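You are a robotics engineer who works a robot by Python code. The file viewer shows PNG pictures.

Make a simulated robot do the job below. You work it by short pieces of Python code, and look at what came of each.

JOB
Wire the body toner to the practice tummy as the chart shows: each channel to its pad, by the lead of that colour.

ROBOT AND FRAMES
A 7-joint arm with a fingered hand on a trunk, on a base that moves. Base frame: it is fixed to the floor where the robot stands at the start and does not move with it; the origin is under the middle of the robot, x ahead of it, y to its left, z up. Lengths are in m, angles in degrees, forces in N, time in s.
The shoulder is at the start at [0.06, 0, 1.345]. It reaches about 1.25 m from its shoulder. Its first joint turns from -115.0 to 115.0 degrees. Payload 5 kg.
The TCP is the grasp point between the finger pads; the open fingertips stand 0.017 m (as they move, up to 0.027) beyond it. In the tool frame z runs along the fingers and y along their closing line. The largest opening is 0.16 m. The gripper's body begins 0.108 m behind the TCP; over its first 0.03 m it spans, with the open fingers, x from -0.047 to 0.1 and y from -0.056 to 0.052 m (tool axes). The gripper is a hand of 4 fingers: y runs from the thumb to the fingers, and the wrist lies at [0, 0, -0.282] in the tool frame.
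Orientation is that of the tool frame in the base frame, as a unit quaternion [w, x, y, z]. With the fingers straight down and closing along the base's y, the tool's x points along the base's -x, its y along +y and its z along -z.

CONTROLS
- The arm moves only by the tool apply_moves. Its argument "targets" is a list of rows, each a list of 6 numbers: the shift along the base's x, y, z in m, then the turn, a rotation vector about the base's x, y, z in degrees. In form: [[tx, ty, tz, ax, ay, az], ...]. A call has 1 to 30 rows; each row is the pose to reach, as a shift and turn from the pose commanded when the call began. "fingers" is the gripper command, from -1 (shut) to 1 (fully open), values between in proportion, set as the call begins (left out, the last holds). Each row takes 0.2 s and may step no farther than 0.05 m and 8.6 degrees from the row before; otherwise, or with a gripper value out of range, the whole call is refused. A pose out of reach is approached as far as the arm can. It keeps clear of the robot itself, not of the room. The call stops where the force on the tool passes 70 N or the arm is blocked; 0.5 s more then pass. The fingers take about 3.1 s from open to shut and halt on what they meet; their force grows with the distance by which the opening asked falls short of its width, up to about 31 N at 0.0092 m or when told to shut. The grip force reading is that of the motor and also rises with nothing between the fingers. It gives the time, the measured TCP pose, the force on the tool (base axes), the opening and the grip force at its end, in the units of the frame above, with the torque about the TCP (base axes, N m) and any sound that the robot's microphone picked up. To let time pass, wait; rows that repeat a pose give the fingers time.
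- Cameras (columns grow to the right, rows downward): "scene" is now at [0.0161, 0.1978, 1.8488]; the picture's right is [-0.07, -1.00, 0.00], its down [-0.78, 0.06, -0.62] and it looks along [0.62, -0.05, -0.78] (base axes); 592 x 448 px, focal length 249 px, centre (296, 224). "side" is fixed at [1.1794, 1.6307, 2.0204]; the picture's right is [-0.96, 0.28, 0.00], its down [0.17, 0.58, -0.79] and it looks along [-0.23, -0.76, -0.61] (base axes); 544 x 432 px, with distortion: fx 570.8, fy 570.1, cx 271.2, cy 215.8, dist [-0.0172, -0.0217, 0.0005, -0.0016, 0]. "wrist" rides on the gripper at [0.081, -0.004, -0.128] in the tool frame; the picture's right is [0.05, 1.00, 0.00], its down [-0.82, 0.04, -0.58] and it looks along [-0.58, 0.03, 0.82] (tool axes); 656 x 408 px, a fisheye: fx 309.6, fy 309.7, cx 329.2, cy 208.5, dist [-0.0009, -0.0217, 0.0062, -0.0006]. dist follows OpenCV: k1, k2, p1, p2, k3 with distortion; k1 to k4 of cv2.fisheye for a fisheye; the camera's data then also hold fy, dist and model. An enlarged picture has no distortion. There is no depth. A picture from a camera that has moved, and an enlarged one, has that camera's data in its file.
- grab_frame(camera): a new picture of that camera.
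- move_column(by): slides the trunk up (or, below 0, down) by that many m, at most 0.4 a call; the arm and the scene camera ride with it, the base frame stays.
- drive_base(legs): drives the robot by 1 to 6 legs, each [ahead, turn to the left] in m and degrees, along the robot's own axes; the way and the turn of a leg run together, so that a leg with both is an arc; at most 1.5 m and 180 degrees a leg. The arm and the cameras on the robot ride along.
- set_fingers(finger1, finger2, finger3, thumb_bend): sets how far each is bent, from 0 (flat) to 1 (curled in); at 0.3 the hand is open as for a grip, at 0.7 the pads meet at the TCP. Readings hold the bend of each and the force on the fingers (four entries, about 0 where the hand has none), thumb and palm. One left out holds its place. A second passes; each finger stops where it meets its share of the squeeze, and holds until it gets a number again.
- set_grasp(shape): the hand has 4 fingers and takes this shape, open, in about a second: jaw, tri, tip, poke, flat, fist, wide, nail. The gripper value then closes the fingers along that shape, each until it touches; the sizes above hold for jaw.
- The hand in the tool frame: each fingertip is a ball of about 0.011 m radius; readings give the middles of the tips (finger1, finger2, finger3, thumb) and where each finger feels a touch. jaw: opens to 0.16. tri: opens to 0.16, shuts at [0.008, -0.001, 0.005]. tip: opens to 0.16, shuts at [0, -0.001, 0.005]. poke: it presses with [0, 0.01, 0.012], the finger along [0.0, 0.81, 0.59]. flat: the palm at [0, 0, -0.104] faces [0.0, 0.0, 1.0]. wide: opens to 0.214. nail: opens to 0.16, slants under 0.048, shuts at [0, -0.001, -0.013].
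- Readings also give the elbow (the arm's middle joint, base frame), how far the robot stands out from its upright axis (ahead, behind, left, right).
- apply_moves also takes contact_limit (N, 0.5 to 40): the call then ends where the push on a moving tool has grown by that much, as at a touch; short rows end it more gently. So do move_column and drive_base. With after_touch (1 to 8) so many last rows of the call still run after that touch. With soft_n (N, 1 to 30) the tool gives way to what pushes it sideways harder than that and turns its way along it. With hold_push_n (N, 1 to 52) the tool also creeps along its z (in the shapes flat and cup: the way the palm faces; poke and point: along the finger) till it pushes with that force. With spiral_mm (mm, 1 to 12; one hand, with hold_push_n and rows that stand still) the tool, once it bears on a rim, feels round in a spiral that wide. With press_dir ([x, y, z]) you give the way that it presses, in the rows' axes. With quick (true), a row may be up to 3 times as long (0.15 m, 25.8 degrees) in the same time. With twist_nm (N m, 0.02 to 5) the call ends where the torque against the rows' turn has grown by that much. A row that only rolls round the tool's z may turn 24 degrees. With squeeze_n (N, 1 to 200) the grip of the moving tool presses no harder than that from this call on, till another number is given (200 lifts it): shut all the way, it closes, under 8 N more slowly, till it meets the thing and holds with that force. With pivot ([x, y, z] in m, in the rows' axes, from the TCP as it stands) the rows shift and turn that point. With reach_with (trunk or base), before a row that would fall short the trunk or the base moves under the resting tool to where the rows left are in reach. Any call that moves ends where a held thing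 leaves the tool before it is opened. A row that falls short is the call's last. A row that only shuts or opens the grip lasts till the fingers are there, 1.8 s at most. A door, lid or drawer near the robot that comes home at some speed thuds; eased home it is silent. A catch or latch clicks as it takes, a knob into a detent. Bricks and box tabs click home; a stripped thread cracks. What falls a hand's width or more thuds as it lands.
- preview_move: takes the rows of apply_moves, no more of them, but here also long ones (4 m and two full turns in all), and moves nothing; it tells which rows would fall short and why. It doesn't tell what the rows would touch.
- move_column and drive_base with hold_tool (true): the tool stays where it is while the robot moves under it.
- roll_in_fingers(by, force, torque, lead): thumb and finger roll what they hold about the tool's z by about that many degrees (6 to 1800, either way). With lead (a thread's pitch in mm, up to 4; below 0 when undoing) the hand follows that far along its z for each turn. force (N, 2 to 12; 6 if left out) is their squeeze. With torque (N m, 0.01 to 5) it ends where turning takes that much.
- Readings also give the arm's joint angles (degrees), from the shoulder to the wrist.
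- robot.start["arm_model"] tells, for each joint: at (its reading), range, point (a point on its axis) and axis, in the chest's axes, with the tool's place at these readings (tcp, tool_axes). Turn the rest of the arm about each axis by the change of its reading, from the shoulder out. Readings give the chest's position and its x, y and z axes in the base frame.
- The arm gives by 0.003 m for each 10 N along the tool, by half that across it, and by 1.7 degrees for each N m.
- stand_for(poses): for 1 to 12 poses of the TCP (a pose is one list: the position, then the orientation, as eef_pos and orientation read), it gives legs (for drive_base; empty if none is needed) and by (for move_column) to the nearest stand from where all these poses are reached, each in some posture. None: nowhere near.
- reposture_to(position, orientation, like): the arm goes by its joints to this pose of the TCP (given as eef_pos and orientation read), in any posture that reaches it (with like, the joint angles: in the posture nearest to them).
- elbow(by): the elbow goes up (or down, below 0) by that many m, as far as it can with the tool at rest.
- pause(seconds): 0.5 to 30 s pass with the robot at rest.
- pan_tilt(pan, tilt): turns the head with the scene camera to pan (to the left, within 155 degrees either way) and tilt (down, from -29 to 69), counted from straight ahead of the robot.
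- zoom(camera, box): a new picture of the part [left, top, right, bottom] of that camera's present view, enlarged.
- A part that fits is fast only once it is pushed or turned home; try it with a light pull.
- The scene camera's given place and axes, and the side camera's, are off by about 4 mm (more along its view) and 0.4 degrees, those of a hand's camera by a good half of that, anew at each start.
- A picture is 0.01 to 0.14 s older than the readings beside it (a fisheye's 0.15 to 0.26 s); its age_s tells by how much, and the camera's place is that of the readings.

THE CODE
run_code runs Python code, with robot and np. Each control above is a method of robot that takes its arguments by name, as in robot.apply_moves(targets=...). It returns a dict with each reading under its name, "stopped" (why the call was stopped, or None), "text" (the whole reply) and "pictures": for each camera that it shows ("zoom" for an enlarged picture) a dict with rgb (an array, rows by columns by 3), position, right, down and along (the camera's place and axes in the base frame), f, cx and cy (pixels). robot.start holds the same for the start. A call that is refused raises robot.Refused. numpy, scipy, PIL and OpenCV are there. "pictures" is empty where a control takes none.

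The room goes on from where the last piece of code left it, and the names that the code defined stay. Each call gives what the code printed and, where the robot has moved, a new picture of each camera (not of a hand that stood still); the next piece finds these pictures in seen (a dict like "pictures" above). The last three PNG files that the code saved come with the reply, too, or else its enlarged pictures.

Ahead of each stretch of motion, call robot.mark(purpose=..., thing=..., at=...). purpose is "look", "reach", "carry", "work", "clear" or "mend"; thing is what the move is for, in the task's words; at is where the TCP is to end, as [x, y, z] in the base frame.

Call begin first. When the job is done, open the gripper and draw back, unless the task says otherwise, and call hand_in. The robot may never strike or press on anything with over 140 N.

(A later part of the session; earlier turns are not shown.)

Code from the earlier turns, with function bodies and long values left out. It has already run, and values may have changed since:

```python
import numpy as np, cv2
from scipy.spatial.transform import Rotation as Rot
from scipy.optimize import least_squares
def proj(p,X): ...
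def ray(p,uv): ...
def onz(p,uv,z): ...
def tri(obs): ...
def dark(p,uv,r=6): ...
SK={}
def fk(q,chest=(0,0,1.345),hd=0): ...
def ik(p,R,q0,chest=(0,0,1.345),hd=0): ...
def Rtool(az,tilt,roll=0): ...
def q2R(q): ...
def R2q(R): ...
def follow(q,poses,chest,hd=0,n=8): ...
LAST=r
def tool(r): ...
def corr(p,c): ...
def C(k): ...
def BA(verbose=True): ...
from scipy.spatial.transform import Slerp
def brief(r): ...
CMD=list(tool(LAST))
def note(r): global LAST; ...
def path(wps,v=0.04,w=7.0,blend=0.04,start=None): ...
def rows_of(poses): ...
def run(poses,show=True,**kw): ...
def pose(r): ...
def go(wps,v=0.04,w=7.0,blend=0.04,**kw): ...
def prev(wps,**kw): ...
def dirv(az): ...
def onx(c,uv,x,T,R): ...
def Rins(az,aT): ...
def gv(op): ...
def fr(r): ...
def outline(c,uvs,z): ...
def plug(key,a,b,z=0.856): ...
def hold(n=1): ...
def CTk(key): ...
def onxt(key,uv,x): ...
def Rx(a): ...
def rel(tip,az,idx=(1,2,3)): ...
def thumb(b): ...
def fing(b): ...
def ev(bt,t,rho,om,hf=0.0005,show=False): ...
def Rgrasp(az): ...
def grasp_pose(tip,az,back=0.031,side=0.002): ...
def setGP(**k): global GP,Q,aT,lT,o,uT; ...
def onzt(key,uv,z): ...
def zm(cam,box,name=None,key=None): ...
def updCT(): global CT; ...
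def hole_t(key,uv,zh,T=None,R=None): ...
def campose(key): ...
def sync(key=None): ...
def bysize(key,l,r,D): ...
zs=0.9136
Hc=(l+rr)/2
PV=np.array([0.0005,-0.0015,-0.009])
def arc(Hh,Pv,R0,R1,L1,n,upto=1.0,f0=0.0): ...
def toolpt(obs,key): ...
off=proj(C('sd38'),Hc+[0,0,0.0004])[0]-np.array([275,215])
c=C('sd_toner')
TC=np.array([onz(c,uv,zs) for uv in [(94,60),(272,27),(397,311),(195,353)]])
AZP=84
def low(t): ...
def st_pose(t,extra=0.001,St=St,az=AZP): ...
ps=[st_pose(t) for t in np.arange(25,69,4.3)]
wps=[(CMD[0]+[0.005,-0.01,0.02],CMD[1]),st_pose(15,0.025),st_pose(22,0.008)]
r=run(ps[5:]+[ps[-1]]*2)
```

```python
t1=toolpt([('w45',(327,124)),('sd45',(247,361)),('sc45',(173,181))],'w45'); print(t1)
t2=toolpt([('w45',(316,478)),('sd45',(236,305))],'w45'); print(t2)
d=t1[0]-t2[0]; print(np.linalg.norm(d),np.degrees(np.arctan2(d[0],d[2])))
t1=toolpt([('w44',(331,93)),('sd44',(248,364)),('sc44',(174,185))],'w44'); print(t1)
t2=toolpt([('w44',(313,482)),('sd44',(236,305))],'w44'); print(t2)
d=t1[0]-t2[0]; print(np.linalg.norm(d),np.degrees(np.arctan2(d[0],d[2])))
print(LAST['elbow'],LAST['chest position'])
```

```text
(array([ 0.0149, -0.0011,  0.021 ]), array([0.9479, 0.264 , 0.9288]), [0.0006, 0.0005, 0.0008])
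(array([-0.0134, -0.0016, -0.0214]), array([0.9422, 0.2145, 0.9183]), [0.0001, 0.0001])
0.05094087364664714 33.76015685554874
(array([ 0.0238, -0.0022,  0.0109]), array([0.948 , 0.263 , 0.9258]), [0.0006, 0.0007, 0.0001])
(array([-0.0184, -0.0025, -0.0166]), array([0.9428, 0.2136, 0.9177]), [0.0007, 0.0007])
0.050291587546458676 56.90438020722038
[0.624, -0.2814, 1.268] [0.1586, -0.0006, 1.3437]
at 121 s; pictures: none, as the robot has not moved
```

```python
tipT=np.array([0.0149,-0.0014,0.021]); aT=np.array([0.556,0.0,0.831])
r=note(robot.set_fingers(finger1=0.0)); fr(r)
Ri=Rins(90,aT); Ti=SK['5']+[0,0.001,0]-Ri@tipT
robot.mark(purpose='carry',thing='white lead to channel 5',at=Ti.tolist())
Rm=Slerp([0,1],Rot.from_matrix([CMD[1],Ri]))(0.15).as_matrix()
r=go([(CMD[0]+[-0.005,0.005,0.05],Rm),(Ti+[0,-0.005,0.05],Rtool(90,-22)),(Ti+[0,0,0.022],Ri)],v=0.03,w=6,blend=0.015); fr(r)
zm('wrist',[270,90,390,250],'c.png','w46')
zm('side',[205,200,265,248],'b.png','sd46')
```

```text
121.6 fingers op 0.1138 bend [0.15, 0.74, 0.02, 0.59] tips [[0.0293, 0.1086, -0.0006], [0.0003, 0.0121, -0.012], [-0.0312, 0.1244, -0.0147], [-0.0003, -0.016, -0.0141]] ff [0.0, 7.0, 0.0, 0.1, 7.6, 0.0]
t 125.9 stop: None | pos [0.8902, 0.3198, 0.9605] F [0.9, 0.1, -0.1]  Tq [0.01, -0.03, -0.01]
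   bend [0.15, 0.74, 0.02, 0.86] ff [0.0, 5.2, 0.0, 0.1, 5.2, 0.0] q [-40.1, 66.9, -8.1, 69.9, -21.3, 65.6, 47.8]
   > touch: [-, [-0.0042, 0.0045, -0.0027], -, [-0.0032, -0.0085, -0.0021]]
   > joints allow a turn about the tool's z of: [160.0, -240.0]
125.9 fingers op 0.1134 bend [0.15, 0.74, 0.02, 0.86] tips [[0.0293, 0.1086, -0.0006], [0.0, 0.0108, -0.0119], [-0.0312, 0.1244, -0.0147], [-0.0003, -0.016, -0.0141]] ff [0.0, 5.2, 0.0, 0.1, 5.2, 0.0]
at 126 s; pictures: scene, wrist, side, c.png, b.png
```

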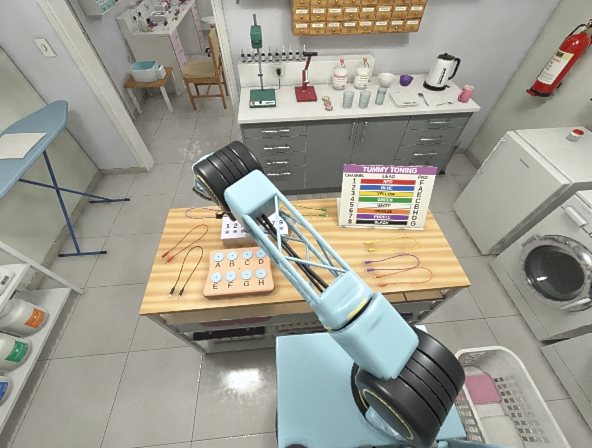

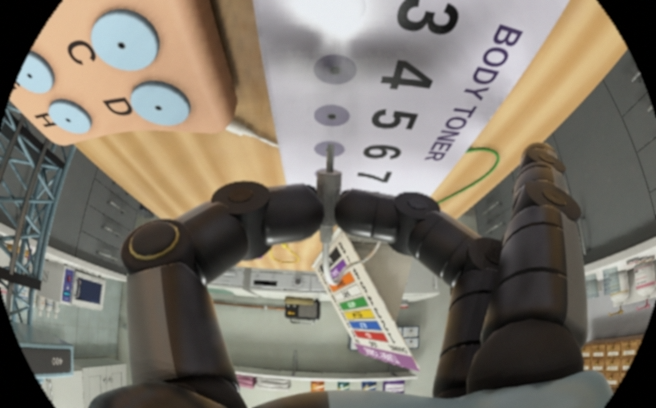

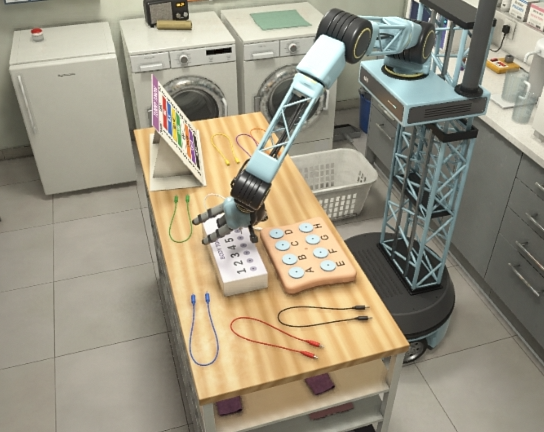

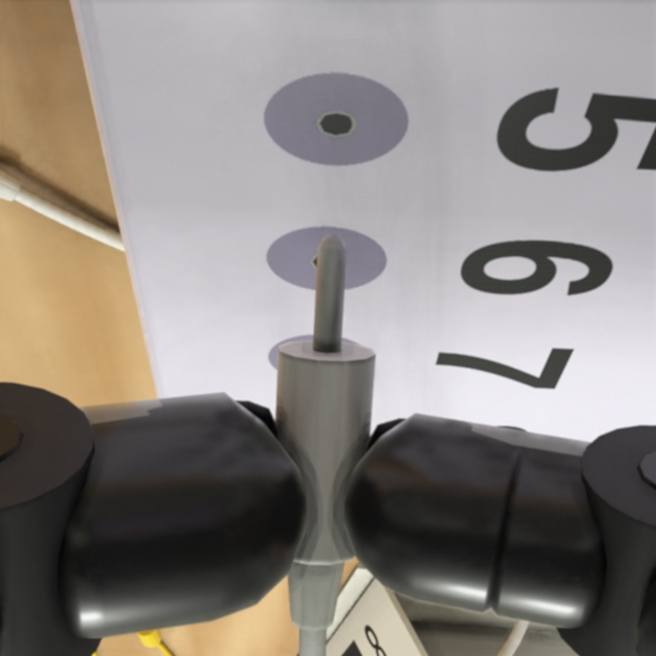

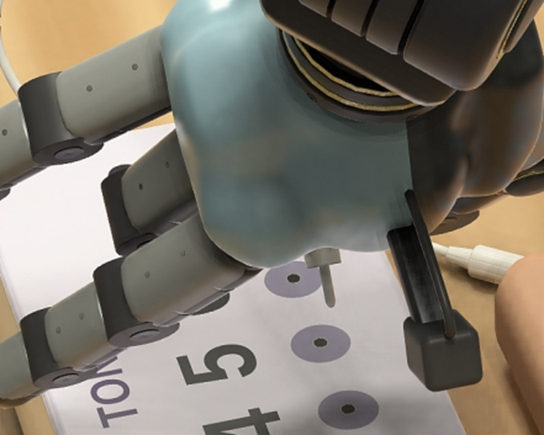

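```python
def fit_plug(key,pts,width=None,minor=None,prior=None):
    """pts: {s: uv} with s the distance from the tip in m. returns tip, axis (toward the pin) in the tool frame"""
    c=CTk(key)
    def ax(x): return np.array([np.sin(x[3])*np.cos(x[4]),np.sin(x[4]),np.cos(x[3])*np.cos(x[4])])
    def f(x):
        a=ax(x); res=[(proj(c,x[:3]-s*a)[0]-uv)/1.5 for s,uv in pts.items()]
        F=x[:3]-0.014*a; v=F-c['position']; v/=np.linalg.norm(v)
        if width:
            s,w=width; X=x[:3]-s*a; y=np.cross(a,v); y/=np.linalg.norm(y)
            res.append([(np.linalg.norm(proj(c,X+0.00595*y)[0]-proj(c,X-0.00595*y)[0])-w)/1.0])
        if minor is not None: res.append([(-v@a-minor)/0.03])
        if prior is not None:
            d=np.array(prior)-x[:3]; res.append((d-a*(d@a))/0.0012)
        return np.concatenate(res)
    s=least_squares(f,[0.02,-0.001,0.01,0.9,0],x_scale=[1e-3]*3+[.03,.03]); a=ax(s.x)
    print('tip',s.x[:3],'phi %.1f skew %.1f'%tuple(np.degrees(s.x[3:])),'res',np.round(s.fun,1))
    return s.x[:3],a
tipT,aT=fit_plug('w46',{0:(331,235),0.014:(327,351),0.040:(319,563),0.050:(313,626)},width=(0.016,98),minor=22/98,prior=(-0.0037,-0.002,-0.0024))
tipT2,aT2=fit_plug('w46',{0:(331,235),0.014:(327,351),0.040:(319,563),0.050:(313,626)},width=(0.016,98),minor=22/98)
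print(fit_plug('w45',{0:(327,124),0.050:(316,478),0.040:(319,400)},width=(0.017,85),prior=(-0.003,-0.002,-0.004)))
h=bysize('w46',(264,119),(408,119),0.020); print(h,hole_t('w46',(336,119),zs,*campose('w46')))
print(toolpt([('w46',(331,235)),('sd46',np.array((331,307))+(proj(C('sd46'),Hc)[0]-(320,343)))],'w46'))
```

```text
tip [ 0.0257 -0.0017  0.0044] phi 71.8 skew -0.4 res [ 0.4  0.5 -0.4  1.9 -1.  -4.5  0.9  1.9  0.3 -1.4 -0.7 -0.4  2.1]
tip [ 0.0265 -0.0017  0.0028] phi 72.9 skew -0.4 res [ 0.4 -0.1 -0.4  1.9 -1.  -4.   0.9  2.2  1.3 -0.7]
tip [ 0.0146 -0.0016  0.0212] phi 37.6 skew -0.2 res [ 0.   0.2  0.2 -0.7 -0.3  0.5  2.5  0.9 -0.4 -0.7]
(array([ 0.0146, -0.0016,  0.0212]), array([ 0.6096, -0.0041,  0.7927]))
[ 0.0284 -0.0011  0.0386] [ 0.0288 -0.0011  0.0373]
(array([ 0.0274, -0.0019,  0.0003]), array([0.8883, 0.3425, 0.9451]), [0.0002, 0.0002])
at 126 s; pictures: none, as the robot has not moved
```

```python
sync('w46')
tipT=np.array([0.026,-0.0017,0.0036]); aT=np.array([0.951,-0.006,0.309]); tc=tipT-0.00175*aT
H=CMD[0]+CMD[1]@(h+hole_t('w46',(336,119),zs,*campose('w46')))/2; print(H)
R_=CMD[1].copy()
robot.mark(purpose='work',thing='white plug into channel 5',at=(H-R_@tc).tolist())
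r=go([(H+[0,0,0.0045]-R_@tc,R_)],v=0.008); fr(r)
zm('wrist',[290,100,370,180],'c.png','w47')
zm('side',[220,222,260,254],'b.png','sd47')
```

```text
sync mm [ 0.6409 -0.9678 -0.8243] [0.0098 0.2605 0.1534]
[0.889  0.3225 0.9131]
t 127.5 stop: None | pos [0.8893, 0.3045, 0.9345] F [-1.1, 0.0, -0.5]  Tq [0.02, 0.02, -0.02]
   bend [0.15, 0.74, 0.02, 0.86] ff [0.2, 5.2, 0.0, 0.0, 5.2, 0.1] q [-39.5, 68.5, -8.5, 70.8, -21.6, 62.9, 48.2]
   > touch: [-, [-0.0037, 0.0028, -0.0027], -, [-0.0035, -0.0079, -0.0023]]
   > joints allow a turn about the tool's z of: [160.0, -240.0]
127.5 fingers op 0.1134 bend [0.15, 0.74, 0.02, 0.86] tips [[0.0293, 0.1086, -0.0006], [0.0, 0.0108, -0.0119], [-0.0312, 0.1244, -0.0147], [-0.0003, -0.016, -0.0141]] ff [0.2, 5.2, 0.0, 0.0, 5.2, 0.1]
at 128 s; pictures: scene, wrist, side, c.png, b.png
```

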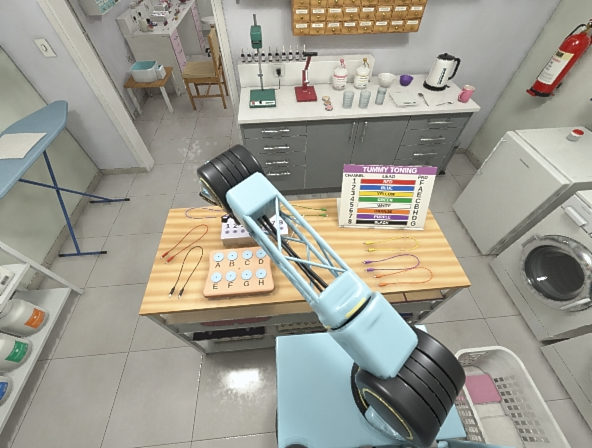

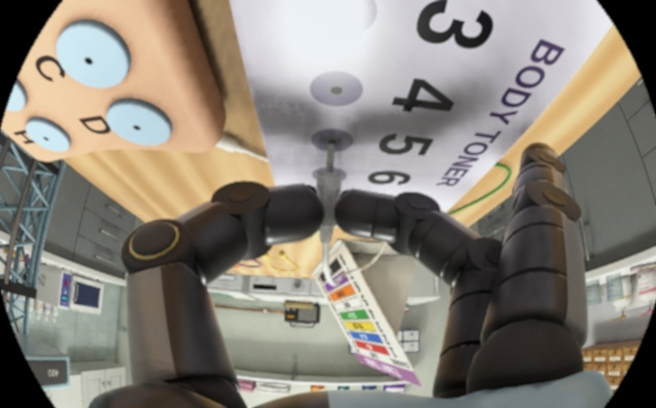

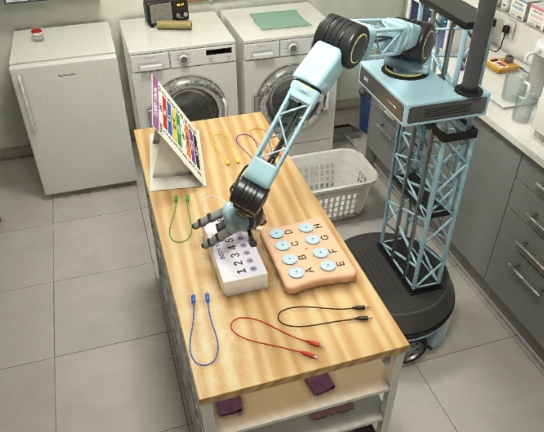

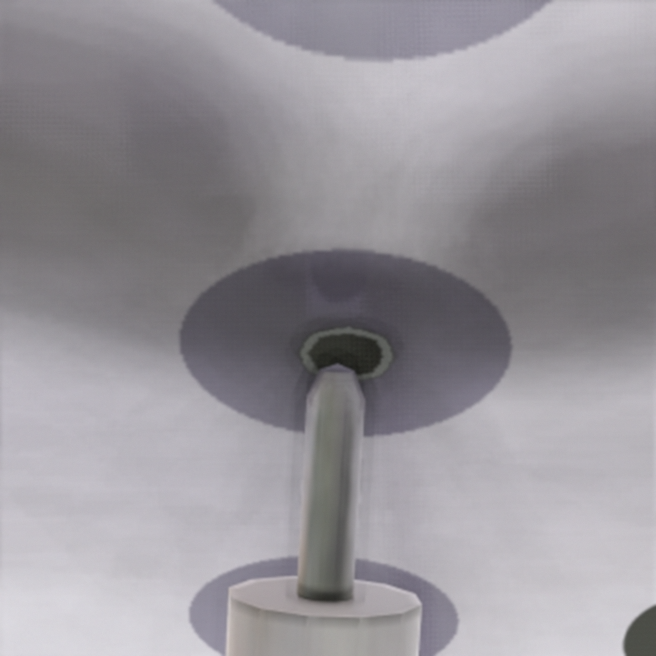

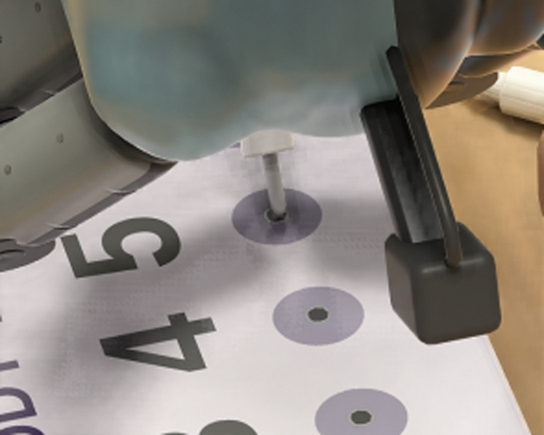

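```python
h=bysize('w47',(179,342),(512,347),0.020); print('hole',h,'tc',tc,'diff world',CMD[1]@(h-tc)*1e3)
c=CTk('w47'); o,d1=ray(c,(336,397)); o,d2=ray(c,(346,361)); dist=np.linalg.norm(tc-o); print(dist,np.linalg.norm(h-o))
lat=CMD[1]@((d2-d1)*dist); los=CMD[1]@d2; print(lat*1e3,los)
p0=CMD[0].copy()
r=run([(p0+lat*0.5-los*0.001,R_),(p0+lat-los*0.0005,R_),(p0+lat+los*0.001,R_),(p0+lat+los*0.0025,R_)]+[(p0+lat+los*0.004,R_)]*3); fr(r)
zm('wrist',[290,100,370,180],'c.png','w48')
zm('side',[220,222,260,254],'b.png','sd47')
```

```text
hole [ 0.0261 -0.001   0.0076] tc [ 0.0243 -0.0017  0.0031] diff world [ 0.6576 -1.0817 -4.7269]
0.14352200273513588 0.14701368588835614
[ 0.4754  1.1501 -1.7632] [ 0.0291 -0.8366 -0.5471]
t 129.0 stop: None | pos [0.89, 0.3028, 0.9304] F [0.2, 0.3, 0.0] [-0.07, 0.19, -0.34] Tq [0.02, 0.01, 0.0]
   bend [0.15, 0.74, 0.02, 0.86] ff [0.0, 5.3, 0.2, 0.0, 5.3, 0.1] q [-39.4, 68.7, -8.5, 70.8, -21.6, 62.6, 48.2]
   > touch: [-, [-0.0025, 0.0044, -0.0033], -, [-0.0032, -0.0081, -0.0016]]
   > joints allow a turn about the tool's z of: [160.0, -240.0]
129.0 fingers op 0.1134 bend [0.15, 0.74, 0.02, 0.86] tips [[0.0293, 0.1086, -0.0006], [0.0, 0.0108, -0.0119], [-0.0312, 0.1244, -0.0147], [-0.0003, -0.016, -0.0141]] ff [0.0, 5.3, 0.2, 0.0, 5.3, 0.1]
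at 129 s; pictures: scene, wrist, side, c.png, b.png
```

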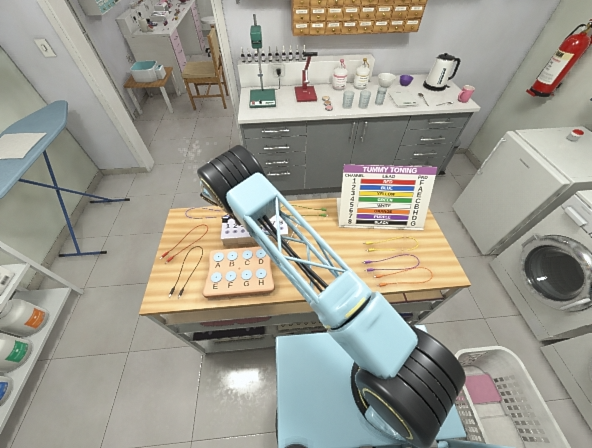

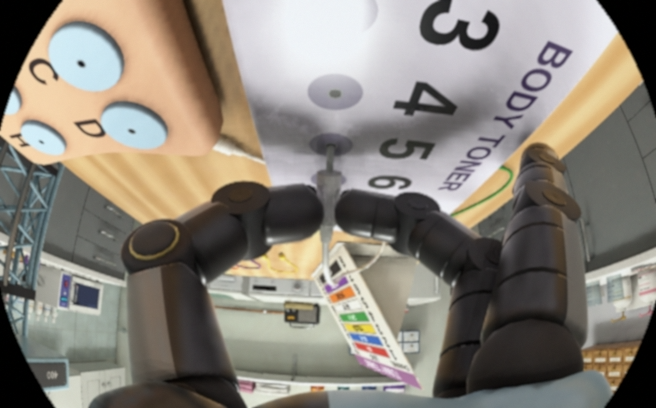

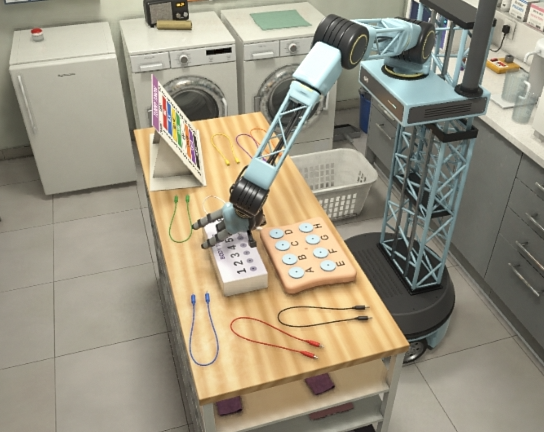

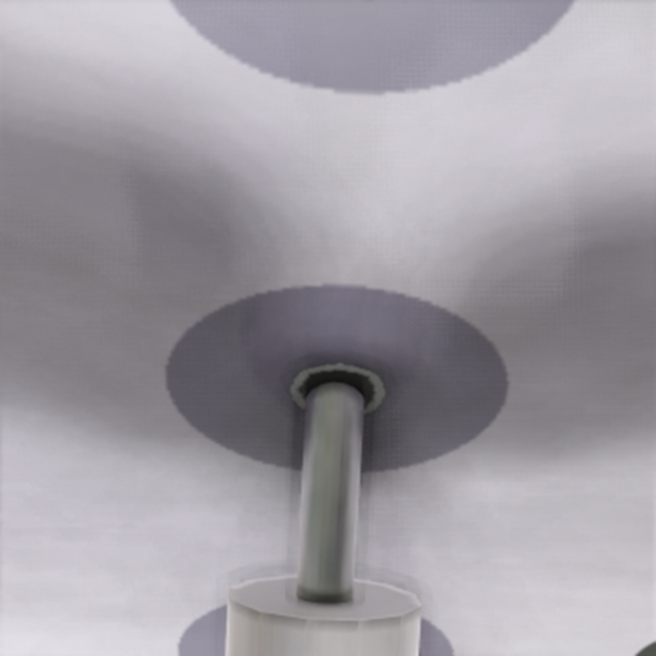

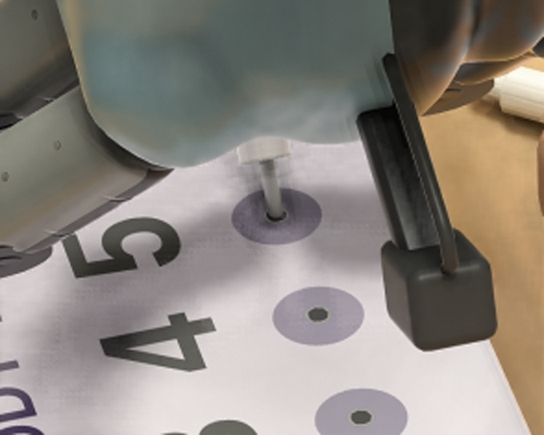

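```python
PV=np.array([-0.0033,-0.002,-0.0026])
Hh=CMD[0]+CMD[1]@tc; Pv=CMD[0]+CMD[1]@PV; L=np.linalg.norm(Pv-Hh); u=(Pv-Hh)/L; print(Hh,L,u)
Hh=Hh+[0,0.0005,-0.0005]
r=run([(CMD[0]-u*0.001,CMD[1]),(CMD[0]-u*0.002,CMD[1]),(CMD[0]-u*0.002,CMD[1]),(CMD[0]-u*0.002,CMD[1])])
Pv=CMD[0]+CMD[1]@PV; L=np.linalg.norm(Pv-Hh)
ARC=arc(Hh,Pv,CMD[1].copy(),Rtool(90,-22),L-0.003,8)
r=run(ARC[:4]+[ARC[3]]*2); fr(r)
zm('wrist',[280,100,380,200],'c.png','w49')
zm('side',[220,222,260,254],'b.png','sd47')
```

```text
[0.8896 0.3203 0.9137] 0.02821095884359475 [-0.0059 -0.7028  0.7114]
t 129.9 stop: None | pos [0.8884, 0.3042, 0.9293] F [-0.3, -1.4, 0.9] [0.18, -1.83, 1.39] Tq [-0.01, 0.02, 0.02]
   bend [0.15, 0.74, 0.02, 0.86] ff [0.0, 5.6, 0.0, 0.1, 5.1, 0.1] q [-39.5, 68.9, -8.5, 70.6, -21.6, 62.7, 48.3]
   > touch: [-, [-0.0034, 0.0034, -0.0028], -, [-0.0055, -0.0088, -0.0016]]
   > joints allow a turn about the tool's z of: [160.0, -240.0]
t 131.3 stop: None | pos [0.8912, 0.313, 0.9312] F [0.3, 0.4, -0.3] [0.37, 0.15, -0.46] Tq [0.01, 0.01, -0.01]
   bend [0.15, 0.74, 0.02, 0.59] ff [0.1, 6.1, 0.0, 0.1, 6.0, 0.0] q [-37.7, 66.5, -6.7, 73.1, -19.9, 58.4, 47.5]
   > touch: [-, [-0.0055, 0.0032, -0.0017], -, [-0.0061, -0.0082, -0.0019]]
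   > joints allow a turn about the tool's z of: [170.0, -240.0]
131.3 fingers op 0.1135 bend [0.15, 0.74, 0.02, 0.59] tips [[0.0293, 0.1086, -0.0006], [0.0, 0.0108, -0.0119], [-0.0312, 0.1244, -0.0147], [-0.0003, -0.016, -0.0141]] ff [0.1, 6.1, 0.0, 0.1, 6.0, 0.0]
at 131 s; pictures: scene, wrist, side, c.png, b.png
```

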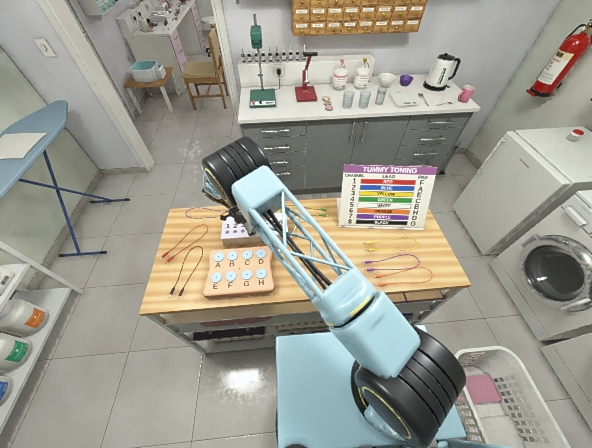

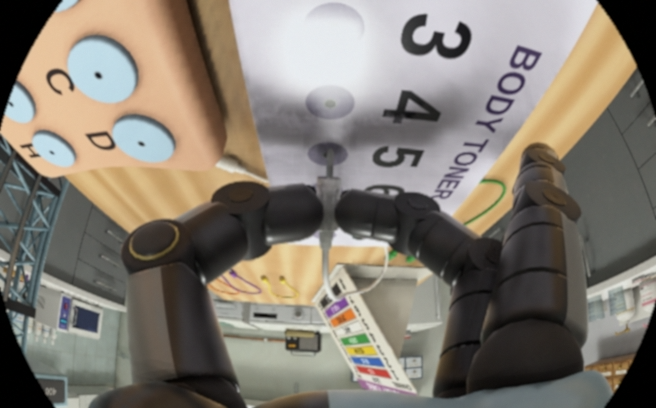

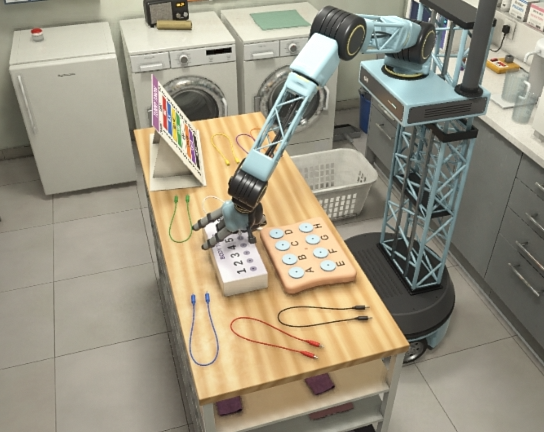

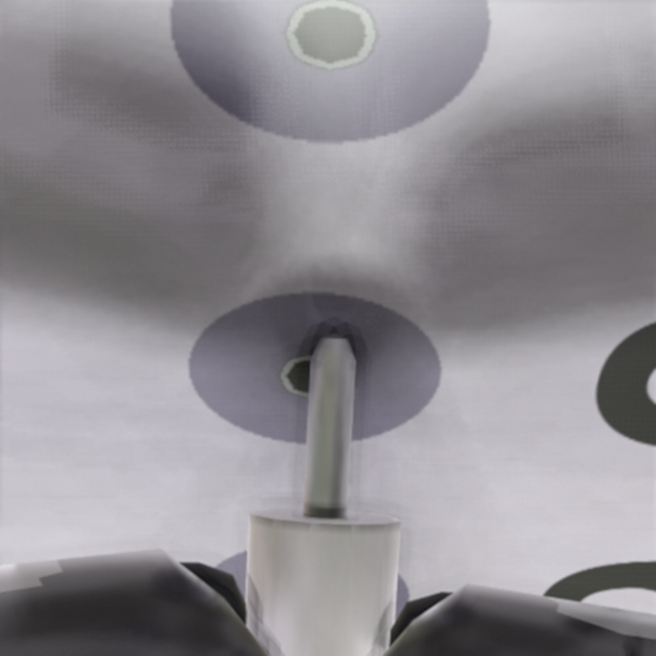

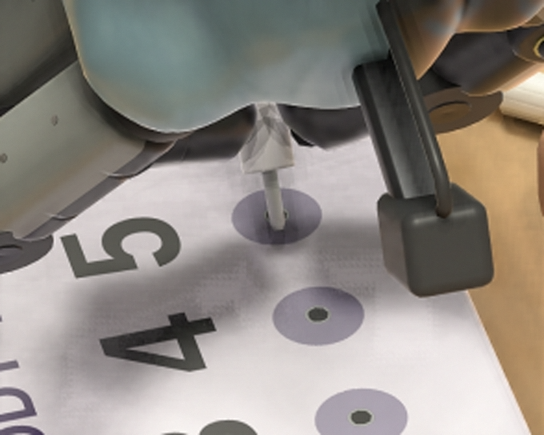

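```python
zm('wrist',[270,110,390,270],'b.png','w50')
h=bysize('w49',(189,366),(441,368),0.020); print('hole',h)
sync('w49')
c=CTk('w49')
tipT,aT=fit_plug('w49',{0:(334,338),0.014:(325,517)},width=(0.016,152),minor=14/152,prior=(-0.0058,-0.002,-0.0018))
tc=tipT-0.00175*aT; print('diff world',CMD[1]@(h-tc)*1e3)
```

```text
hole [ 0.0167 -0.0026  0.0122]
sync mm [-0.4451  0.2819 -1.2911] [-0.1549 -0.3773 -0.3271]
tip [ 0.0206 -0.0013  0.0094] phi 65.9 skew 0.2 res [ 0.1 -0.7 -0.1  0.7 -1.   0.1 -0.2 -0.5  0.4]
diff world [-1.2952 -3.694  -2.0137]
at 131 s; pictures: b.png
```

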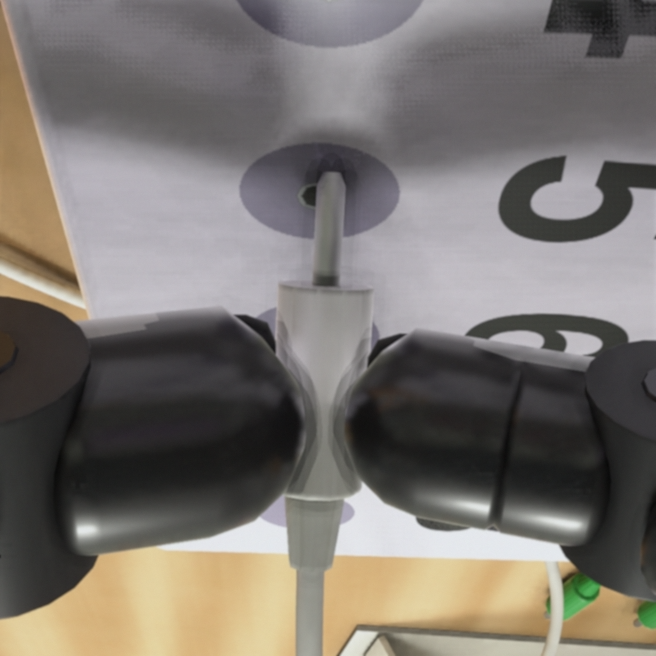

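```python
H=CMD[0]+CMD[1]@h; R0=CMD[1].copy(); P0=CMD[0]+R0@tc
def about(Pt,R_,tc_=None): return (Pt-R_@(tc if tc_ is None else tc_),R_)
def lean(R0,deg,az=90,roll=0):
    d=dirv(az); return Rot.from_rotvec(d*np.radians(roll)).as_matrix()@Rot.from_rotvec(np.cross([0,0,1.],d)*np.radians(deg)).as_matrix()@R0
print(Rtool(90,-28)[:,2],lean(Rtool(90,-28),10)[:,2])
Hs=H+[0,0.0002,0]
rows=[about(P0+[0,-0.001,0.0008],R0),about(Hs+[0,0,0.0026],lean(R0,2,roll=-1)),about(Hs+[0,0,0.001],lean(R0,4,roll=-2)),about(Hs+[0,0,-0.0005],lean(R0,7,roll=-3)),about(Hs+[0,0,-0.0013],lean(R0,11,roll=-3))]+[about(Hs+[0,0,-0.002],lean(R0,15,roll=-3))]*3
r=run(rows); fr(r)
zm('wrist',[280,100,380,200],'c.png','w51')
```

```text
[-0.     -0.4695 -0.8829] [-0.     -0.6157 -0.788 ]
t 133.3 stop: None | pos [0.8876, 0.3148, 0.9315] F [-0.5, 0.6, -0.3] [0.29, -0.2, 0.08] Tq [0.03, -0.02, 0.0]
   bend [0.15, 0.74, 0.02, 0.59] ff [0.0, 5.9, 0.0, 0.0, 5.9, 0.0] q [-44.4, 73.3, -12.6, 65.3, -23.8, 70.0, 52.8]
   > touch: [-, [-0.0031, 0.0043, -0.0019], -, [-0.0043, -0.0081, -0.0027]]
   > joints allow a turn about the tool's z of: [150.0, -240.0]
133.3 fingers op 0.1135 bend [0.15, 0.74, 0.02, 0.59] tips [[0.0293, 0.1086, -0.0006], [0.0, 0.0108, -0.0119], [-0.0312, 0.1244, -0.0147], [-0.0003, -0.016, -0.0141]] ff [0.0, 5.9, 0.0, 0.0, 5.9, 0.0]
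at 133 s; pictures: scene, wrist, side, c.png
```

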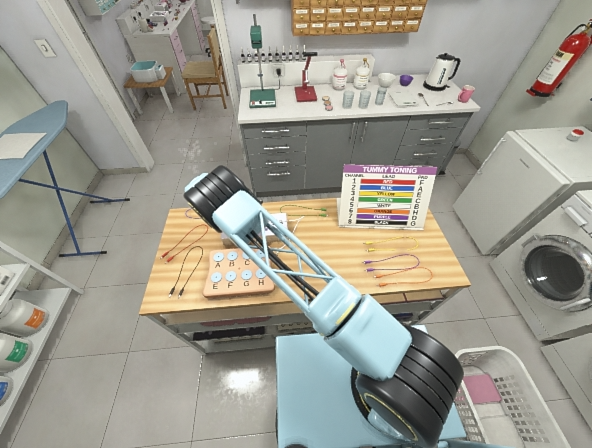

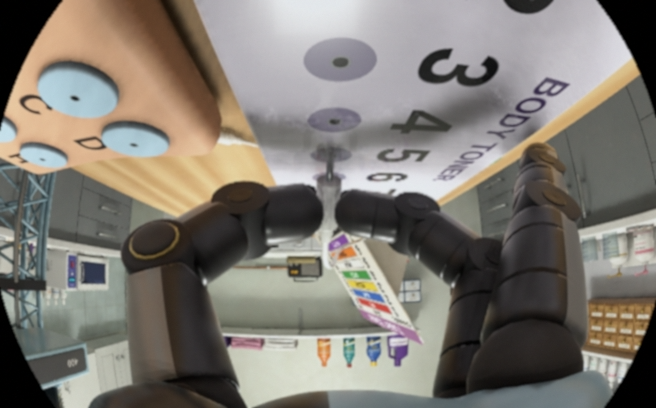

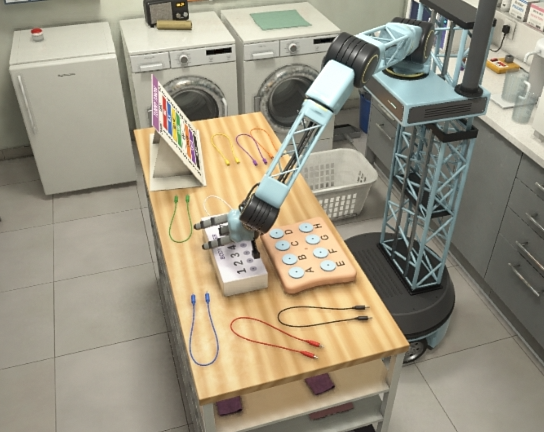

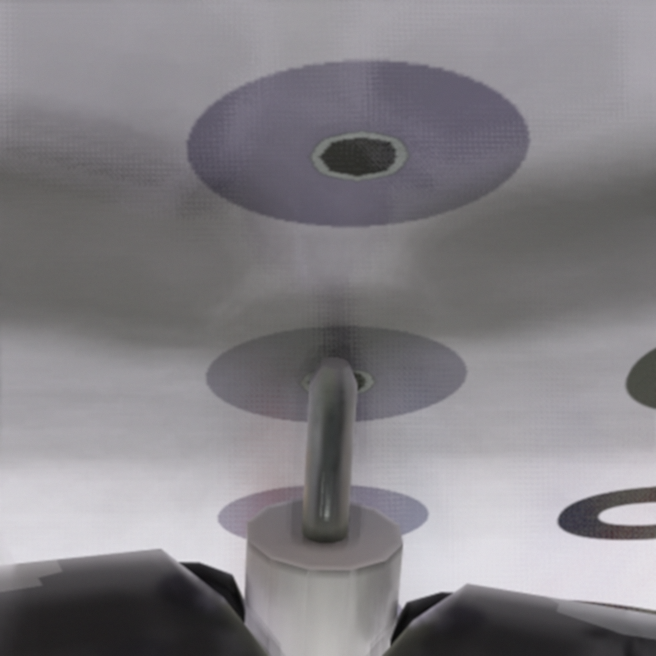

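```python
zm('wrist',[270,110,390,270],'b.png','w52')
h=bysize('w51',(206,377),(467,371),0.020); print('hole',h)
sync('w51')
tipT,aT=fit_plug('w51',{0:(334,361),0.014:(325,536)},width=(0.014,156),minor=68/156)
tc=tipT-0.00175*aT; print('diff world',CMD[1]@(h-tc)*1e3)
tipT,aT=fit_plug('w51',{0:(334,361),0.014:(325,536)},width=(0.014,156),minor=68/156,prior=(-0.0037,-0.002,-0.0025))
tc=tipT-0.00175*aT; print('diff world',CMD[1]@(h-tc)*1e3)
zm('side',[205,200,265,248],'c.png','sd47')
```

```text
hole [ 0.0186 -0.0011  0.0071]
sync mm [-0.7745 -0.137   1.5001] [0.2059 0.2909 0.2208]
tip [ 0.0229 -0.0015  0.0001] phi 85.4 skew -0.3 res [-0.   0.1  0.  -0.1  0.1 -0.2]
diff world [ 0.6238 -6.7087 -3.4384]
tip [ 0.023  -0.0015  0.    ] phi 85.4 skew -0.2 res [ 0.   0.1 -0.1 -0.   0.2 -0.2  0.  -0.5 -0.3]
diff world [ 0.6277 -6.8457 -3.4873]
at 133 s; pictures: b.png, c.png
```

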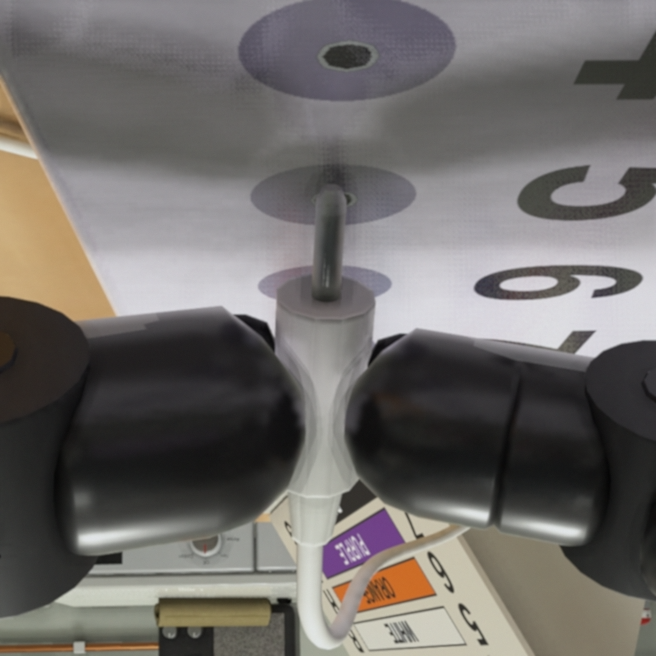

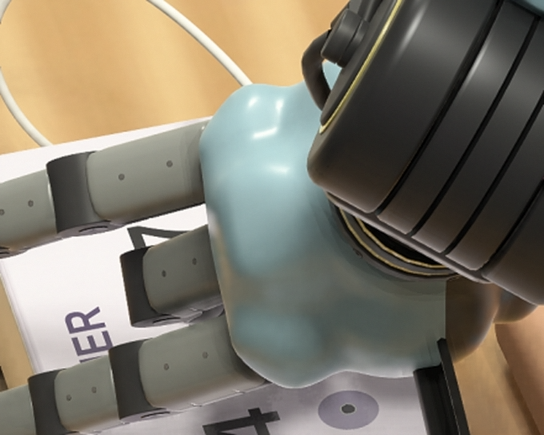

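```python
H=CMD[0]+CMD[1]@h; R0=CMD[1].copy(); P0=CMD[0]+R0@tc
rows=[about(P0+[0,-0.003,0.0003],R0),about(H+[0,0.0005,0.0032],R0),about(H+[0,0.0002,0.0016],lean(R0,2))]+[about(H+[0,0.0002,0.0002],lean(R0,4))]*3
r=run(rows); fr(r)
zm('wrist',[280,100,380,200],'c.png','w53')
```

```text
t 135.1 stop: stopped in row 6: the held thing left the tool; the commanded pose is now the measured one | pos [0.8877, 0.3098, 0.9296] F [-0.3, -0.4, 0.3] [-0.58, 0.24, 0.53] Tq [0.04, 0.02, 0.03]
   bend [0.15, 0.76, 0.02, 0.87] ff [0.0, 0.0, 0.1, 0.1, 0.0, 0.1] q [-45.3, 75.8, -13.8, 62.3, -24.6, 73.8, 52.8]
   > joints allow a turn about the tool's z of: [150.0, -240.0]
   > stopped in row 6: the held thing left the tool; the commanded pose is now the measured one
135.1 fingers op 0.1109 bend [0.15, 0.76, 0.02, 0.87] tips [[0.0293, 0.1086, -0.0006], [-0.0003, 0.0066, -0.0154], [-0.0312, 0.1244, -0.0147], [0.0001, -0.0135, -0.0149]] ff [0.0, 0.0, 0.1, 0.1, 0.0, 0.1]
at 135 s; pictures: scene, wrist, side, c.png
```

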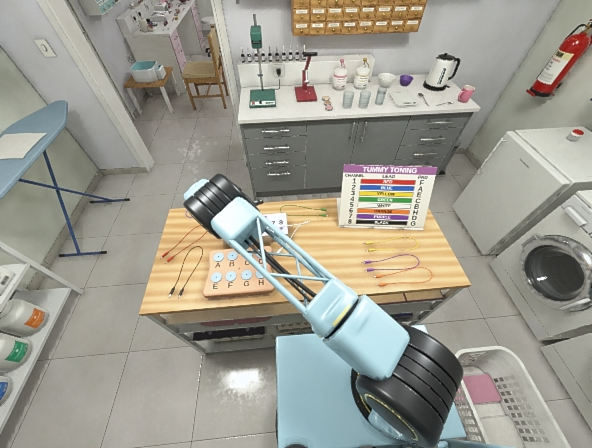

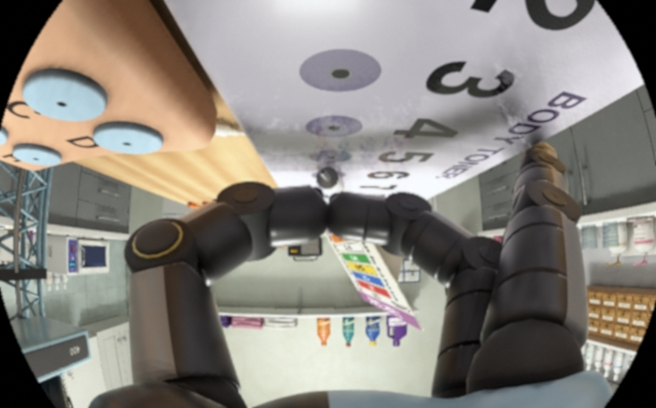

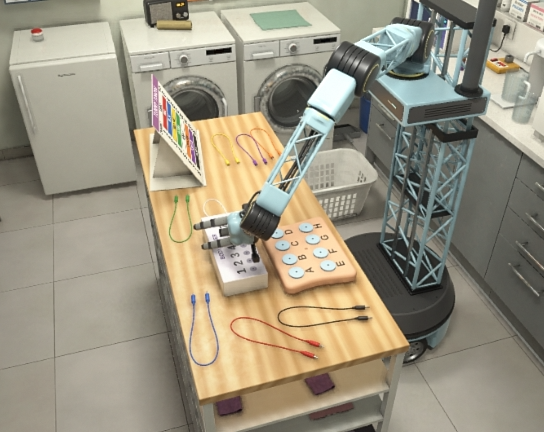

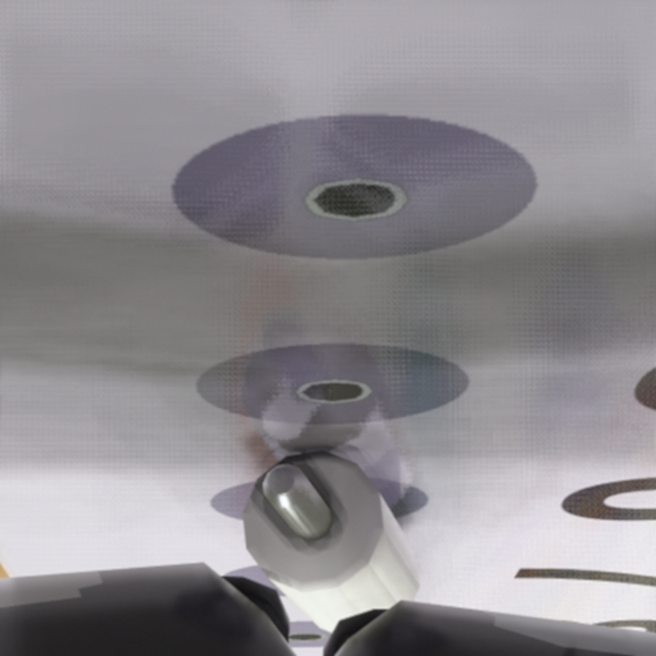

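```python
robot.mark(purpose='mend',thing='plug of the white lead',at=[0.885,0.28,0.93])
r=go([(CMD[0]+[0,0.005,0.06],Rtool(90,-30)),(np.array([0.885,0.27,1.02]),Rtool(90,0))],v=0.03,w=6,blend=0.02,show=False)
r=note(robot.set_fingers(finger1=0.0,finger2=0.62,finger3=1.0,thumb_bend=0.62)); fr(r)
r=go([(np.array([0.885,0.268,0.99]),Rtool(90,45))],v=0.01,w=2.5,show=False); fr(r)
zm('wrist',[200,90,480,370],'c.png','w54')
zm('side',[185,180,275,252],'b.png','sd54')
zm('scene',[230,190,340,275],'a.png','sc54')
```

```text
138.7 fingers op 0.1142 bend [0.15, 0.74, 0.14, 0.62] tips [[0.0293, 0.1086, -0.0006], [-0.0002, 0.01, -0.0083], [-0.0299, 0.1105, -0.0025], [-0.0001, -0.0184, -0.0054]] ff [0.0, 0.1, 0.0, 0.0, 0.0, 0.0]
143.2 fingers op 0.1251 bend [0.15, 0.64, 0.56, 0.62] tips [[0.0293, 0.1086, -0.0006], [0.0005, 0.0241, 0.0048], [-0.029, 0.0345, 0.0137], [-0.0001, -0.0289, 0.0032]] ff [0.0, 0.0, 0.0, 0.1, 0.0, 0.0]
at 143 s; pictures: scene, wrist, side, c.png, b.png, a.png
```

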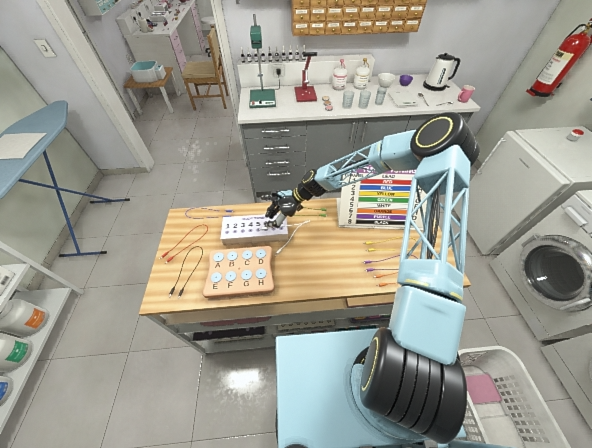

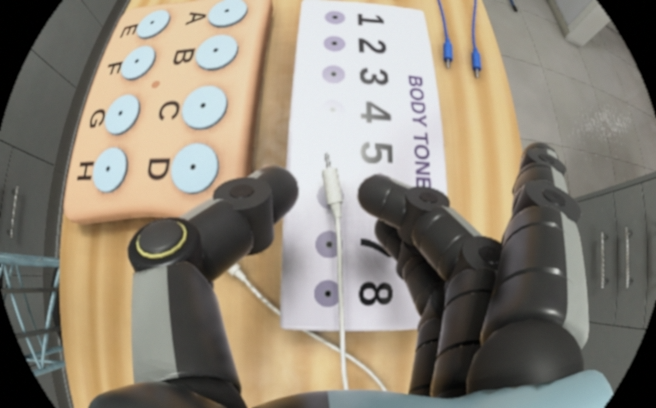

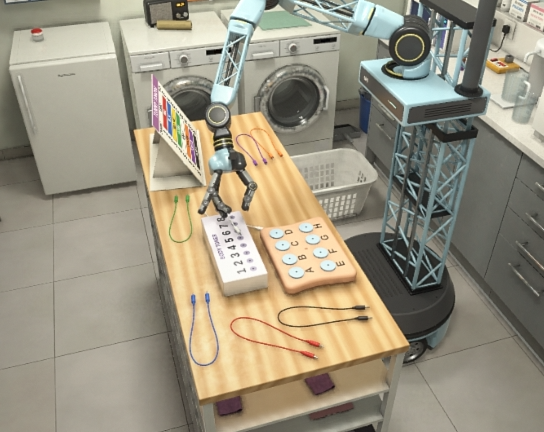

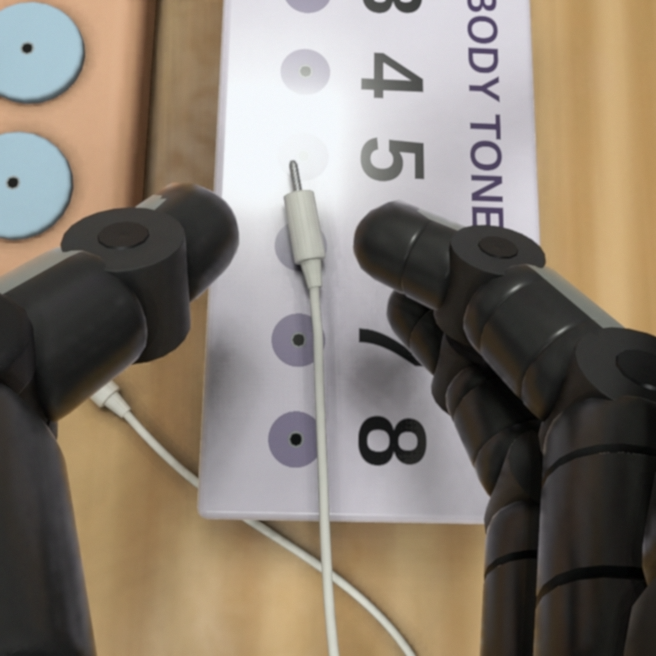

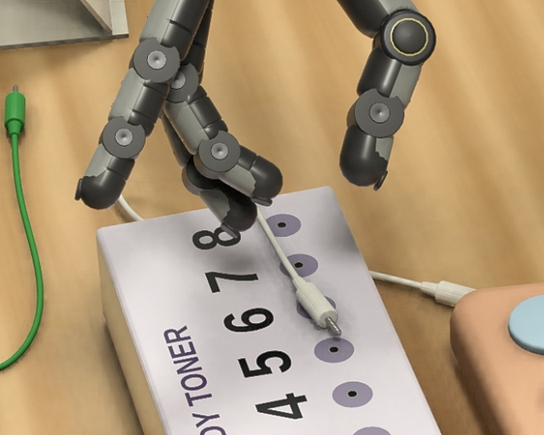

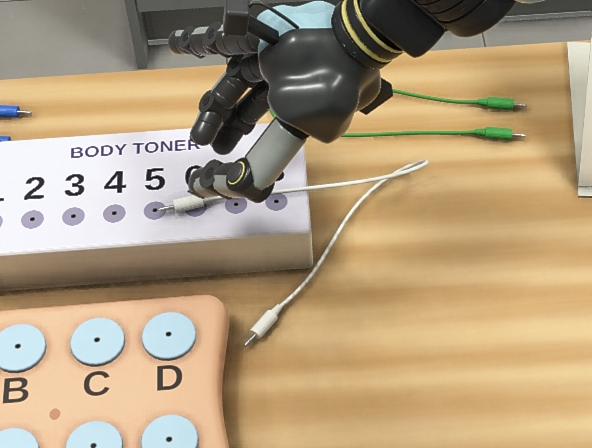

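```python
from PIL import Image
for cam in ['scene','side','wrist']:
    r=robot.grab_frame(camera=cam); p=r['pictures'][cam]
    im=Image.fromarray(p['rgb']); im=im.resize((im.width*2,im.height*2),Image.LANCZOS); im.save(f'/tmp/{cam}.png')
```

```text
at 143 s; pictures: scene.png, side.png, wrist.png
```

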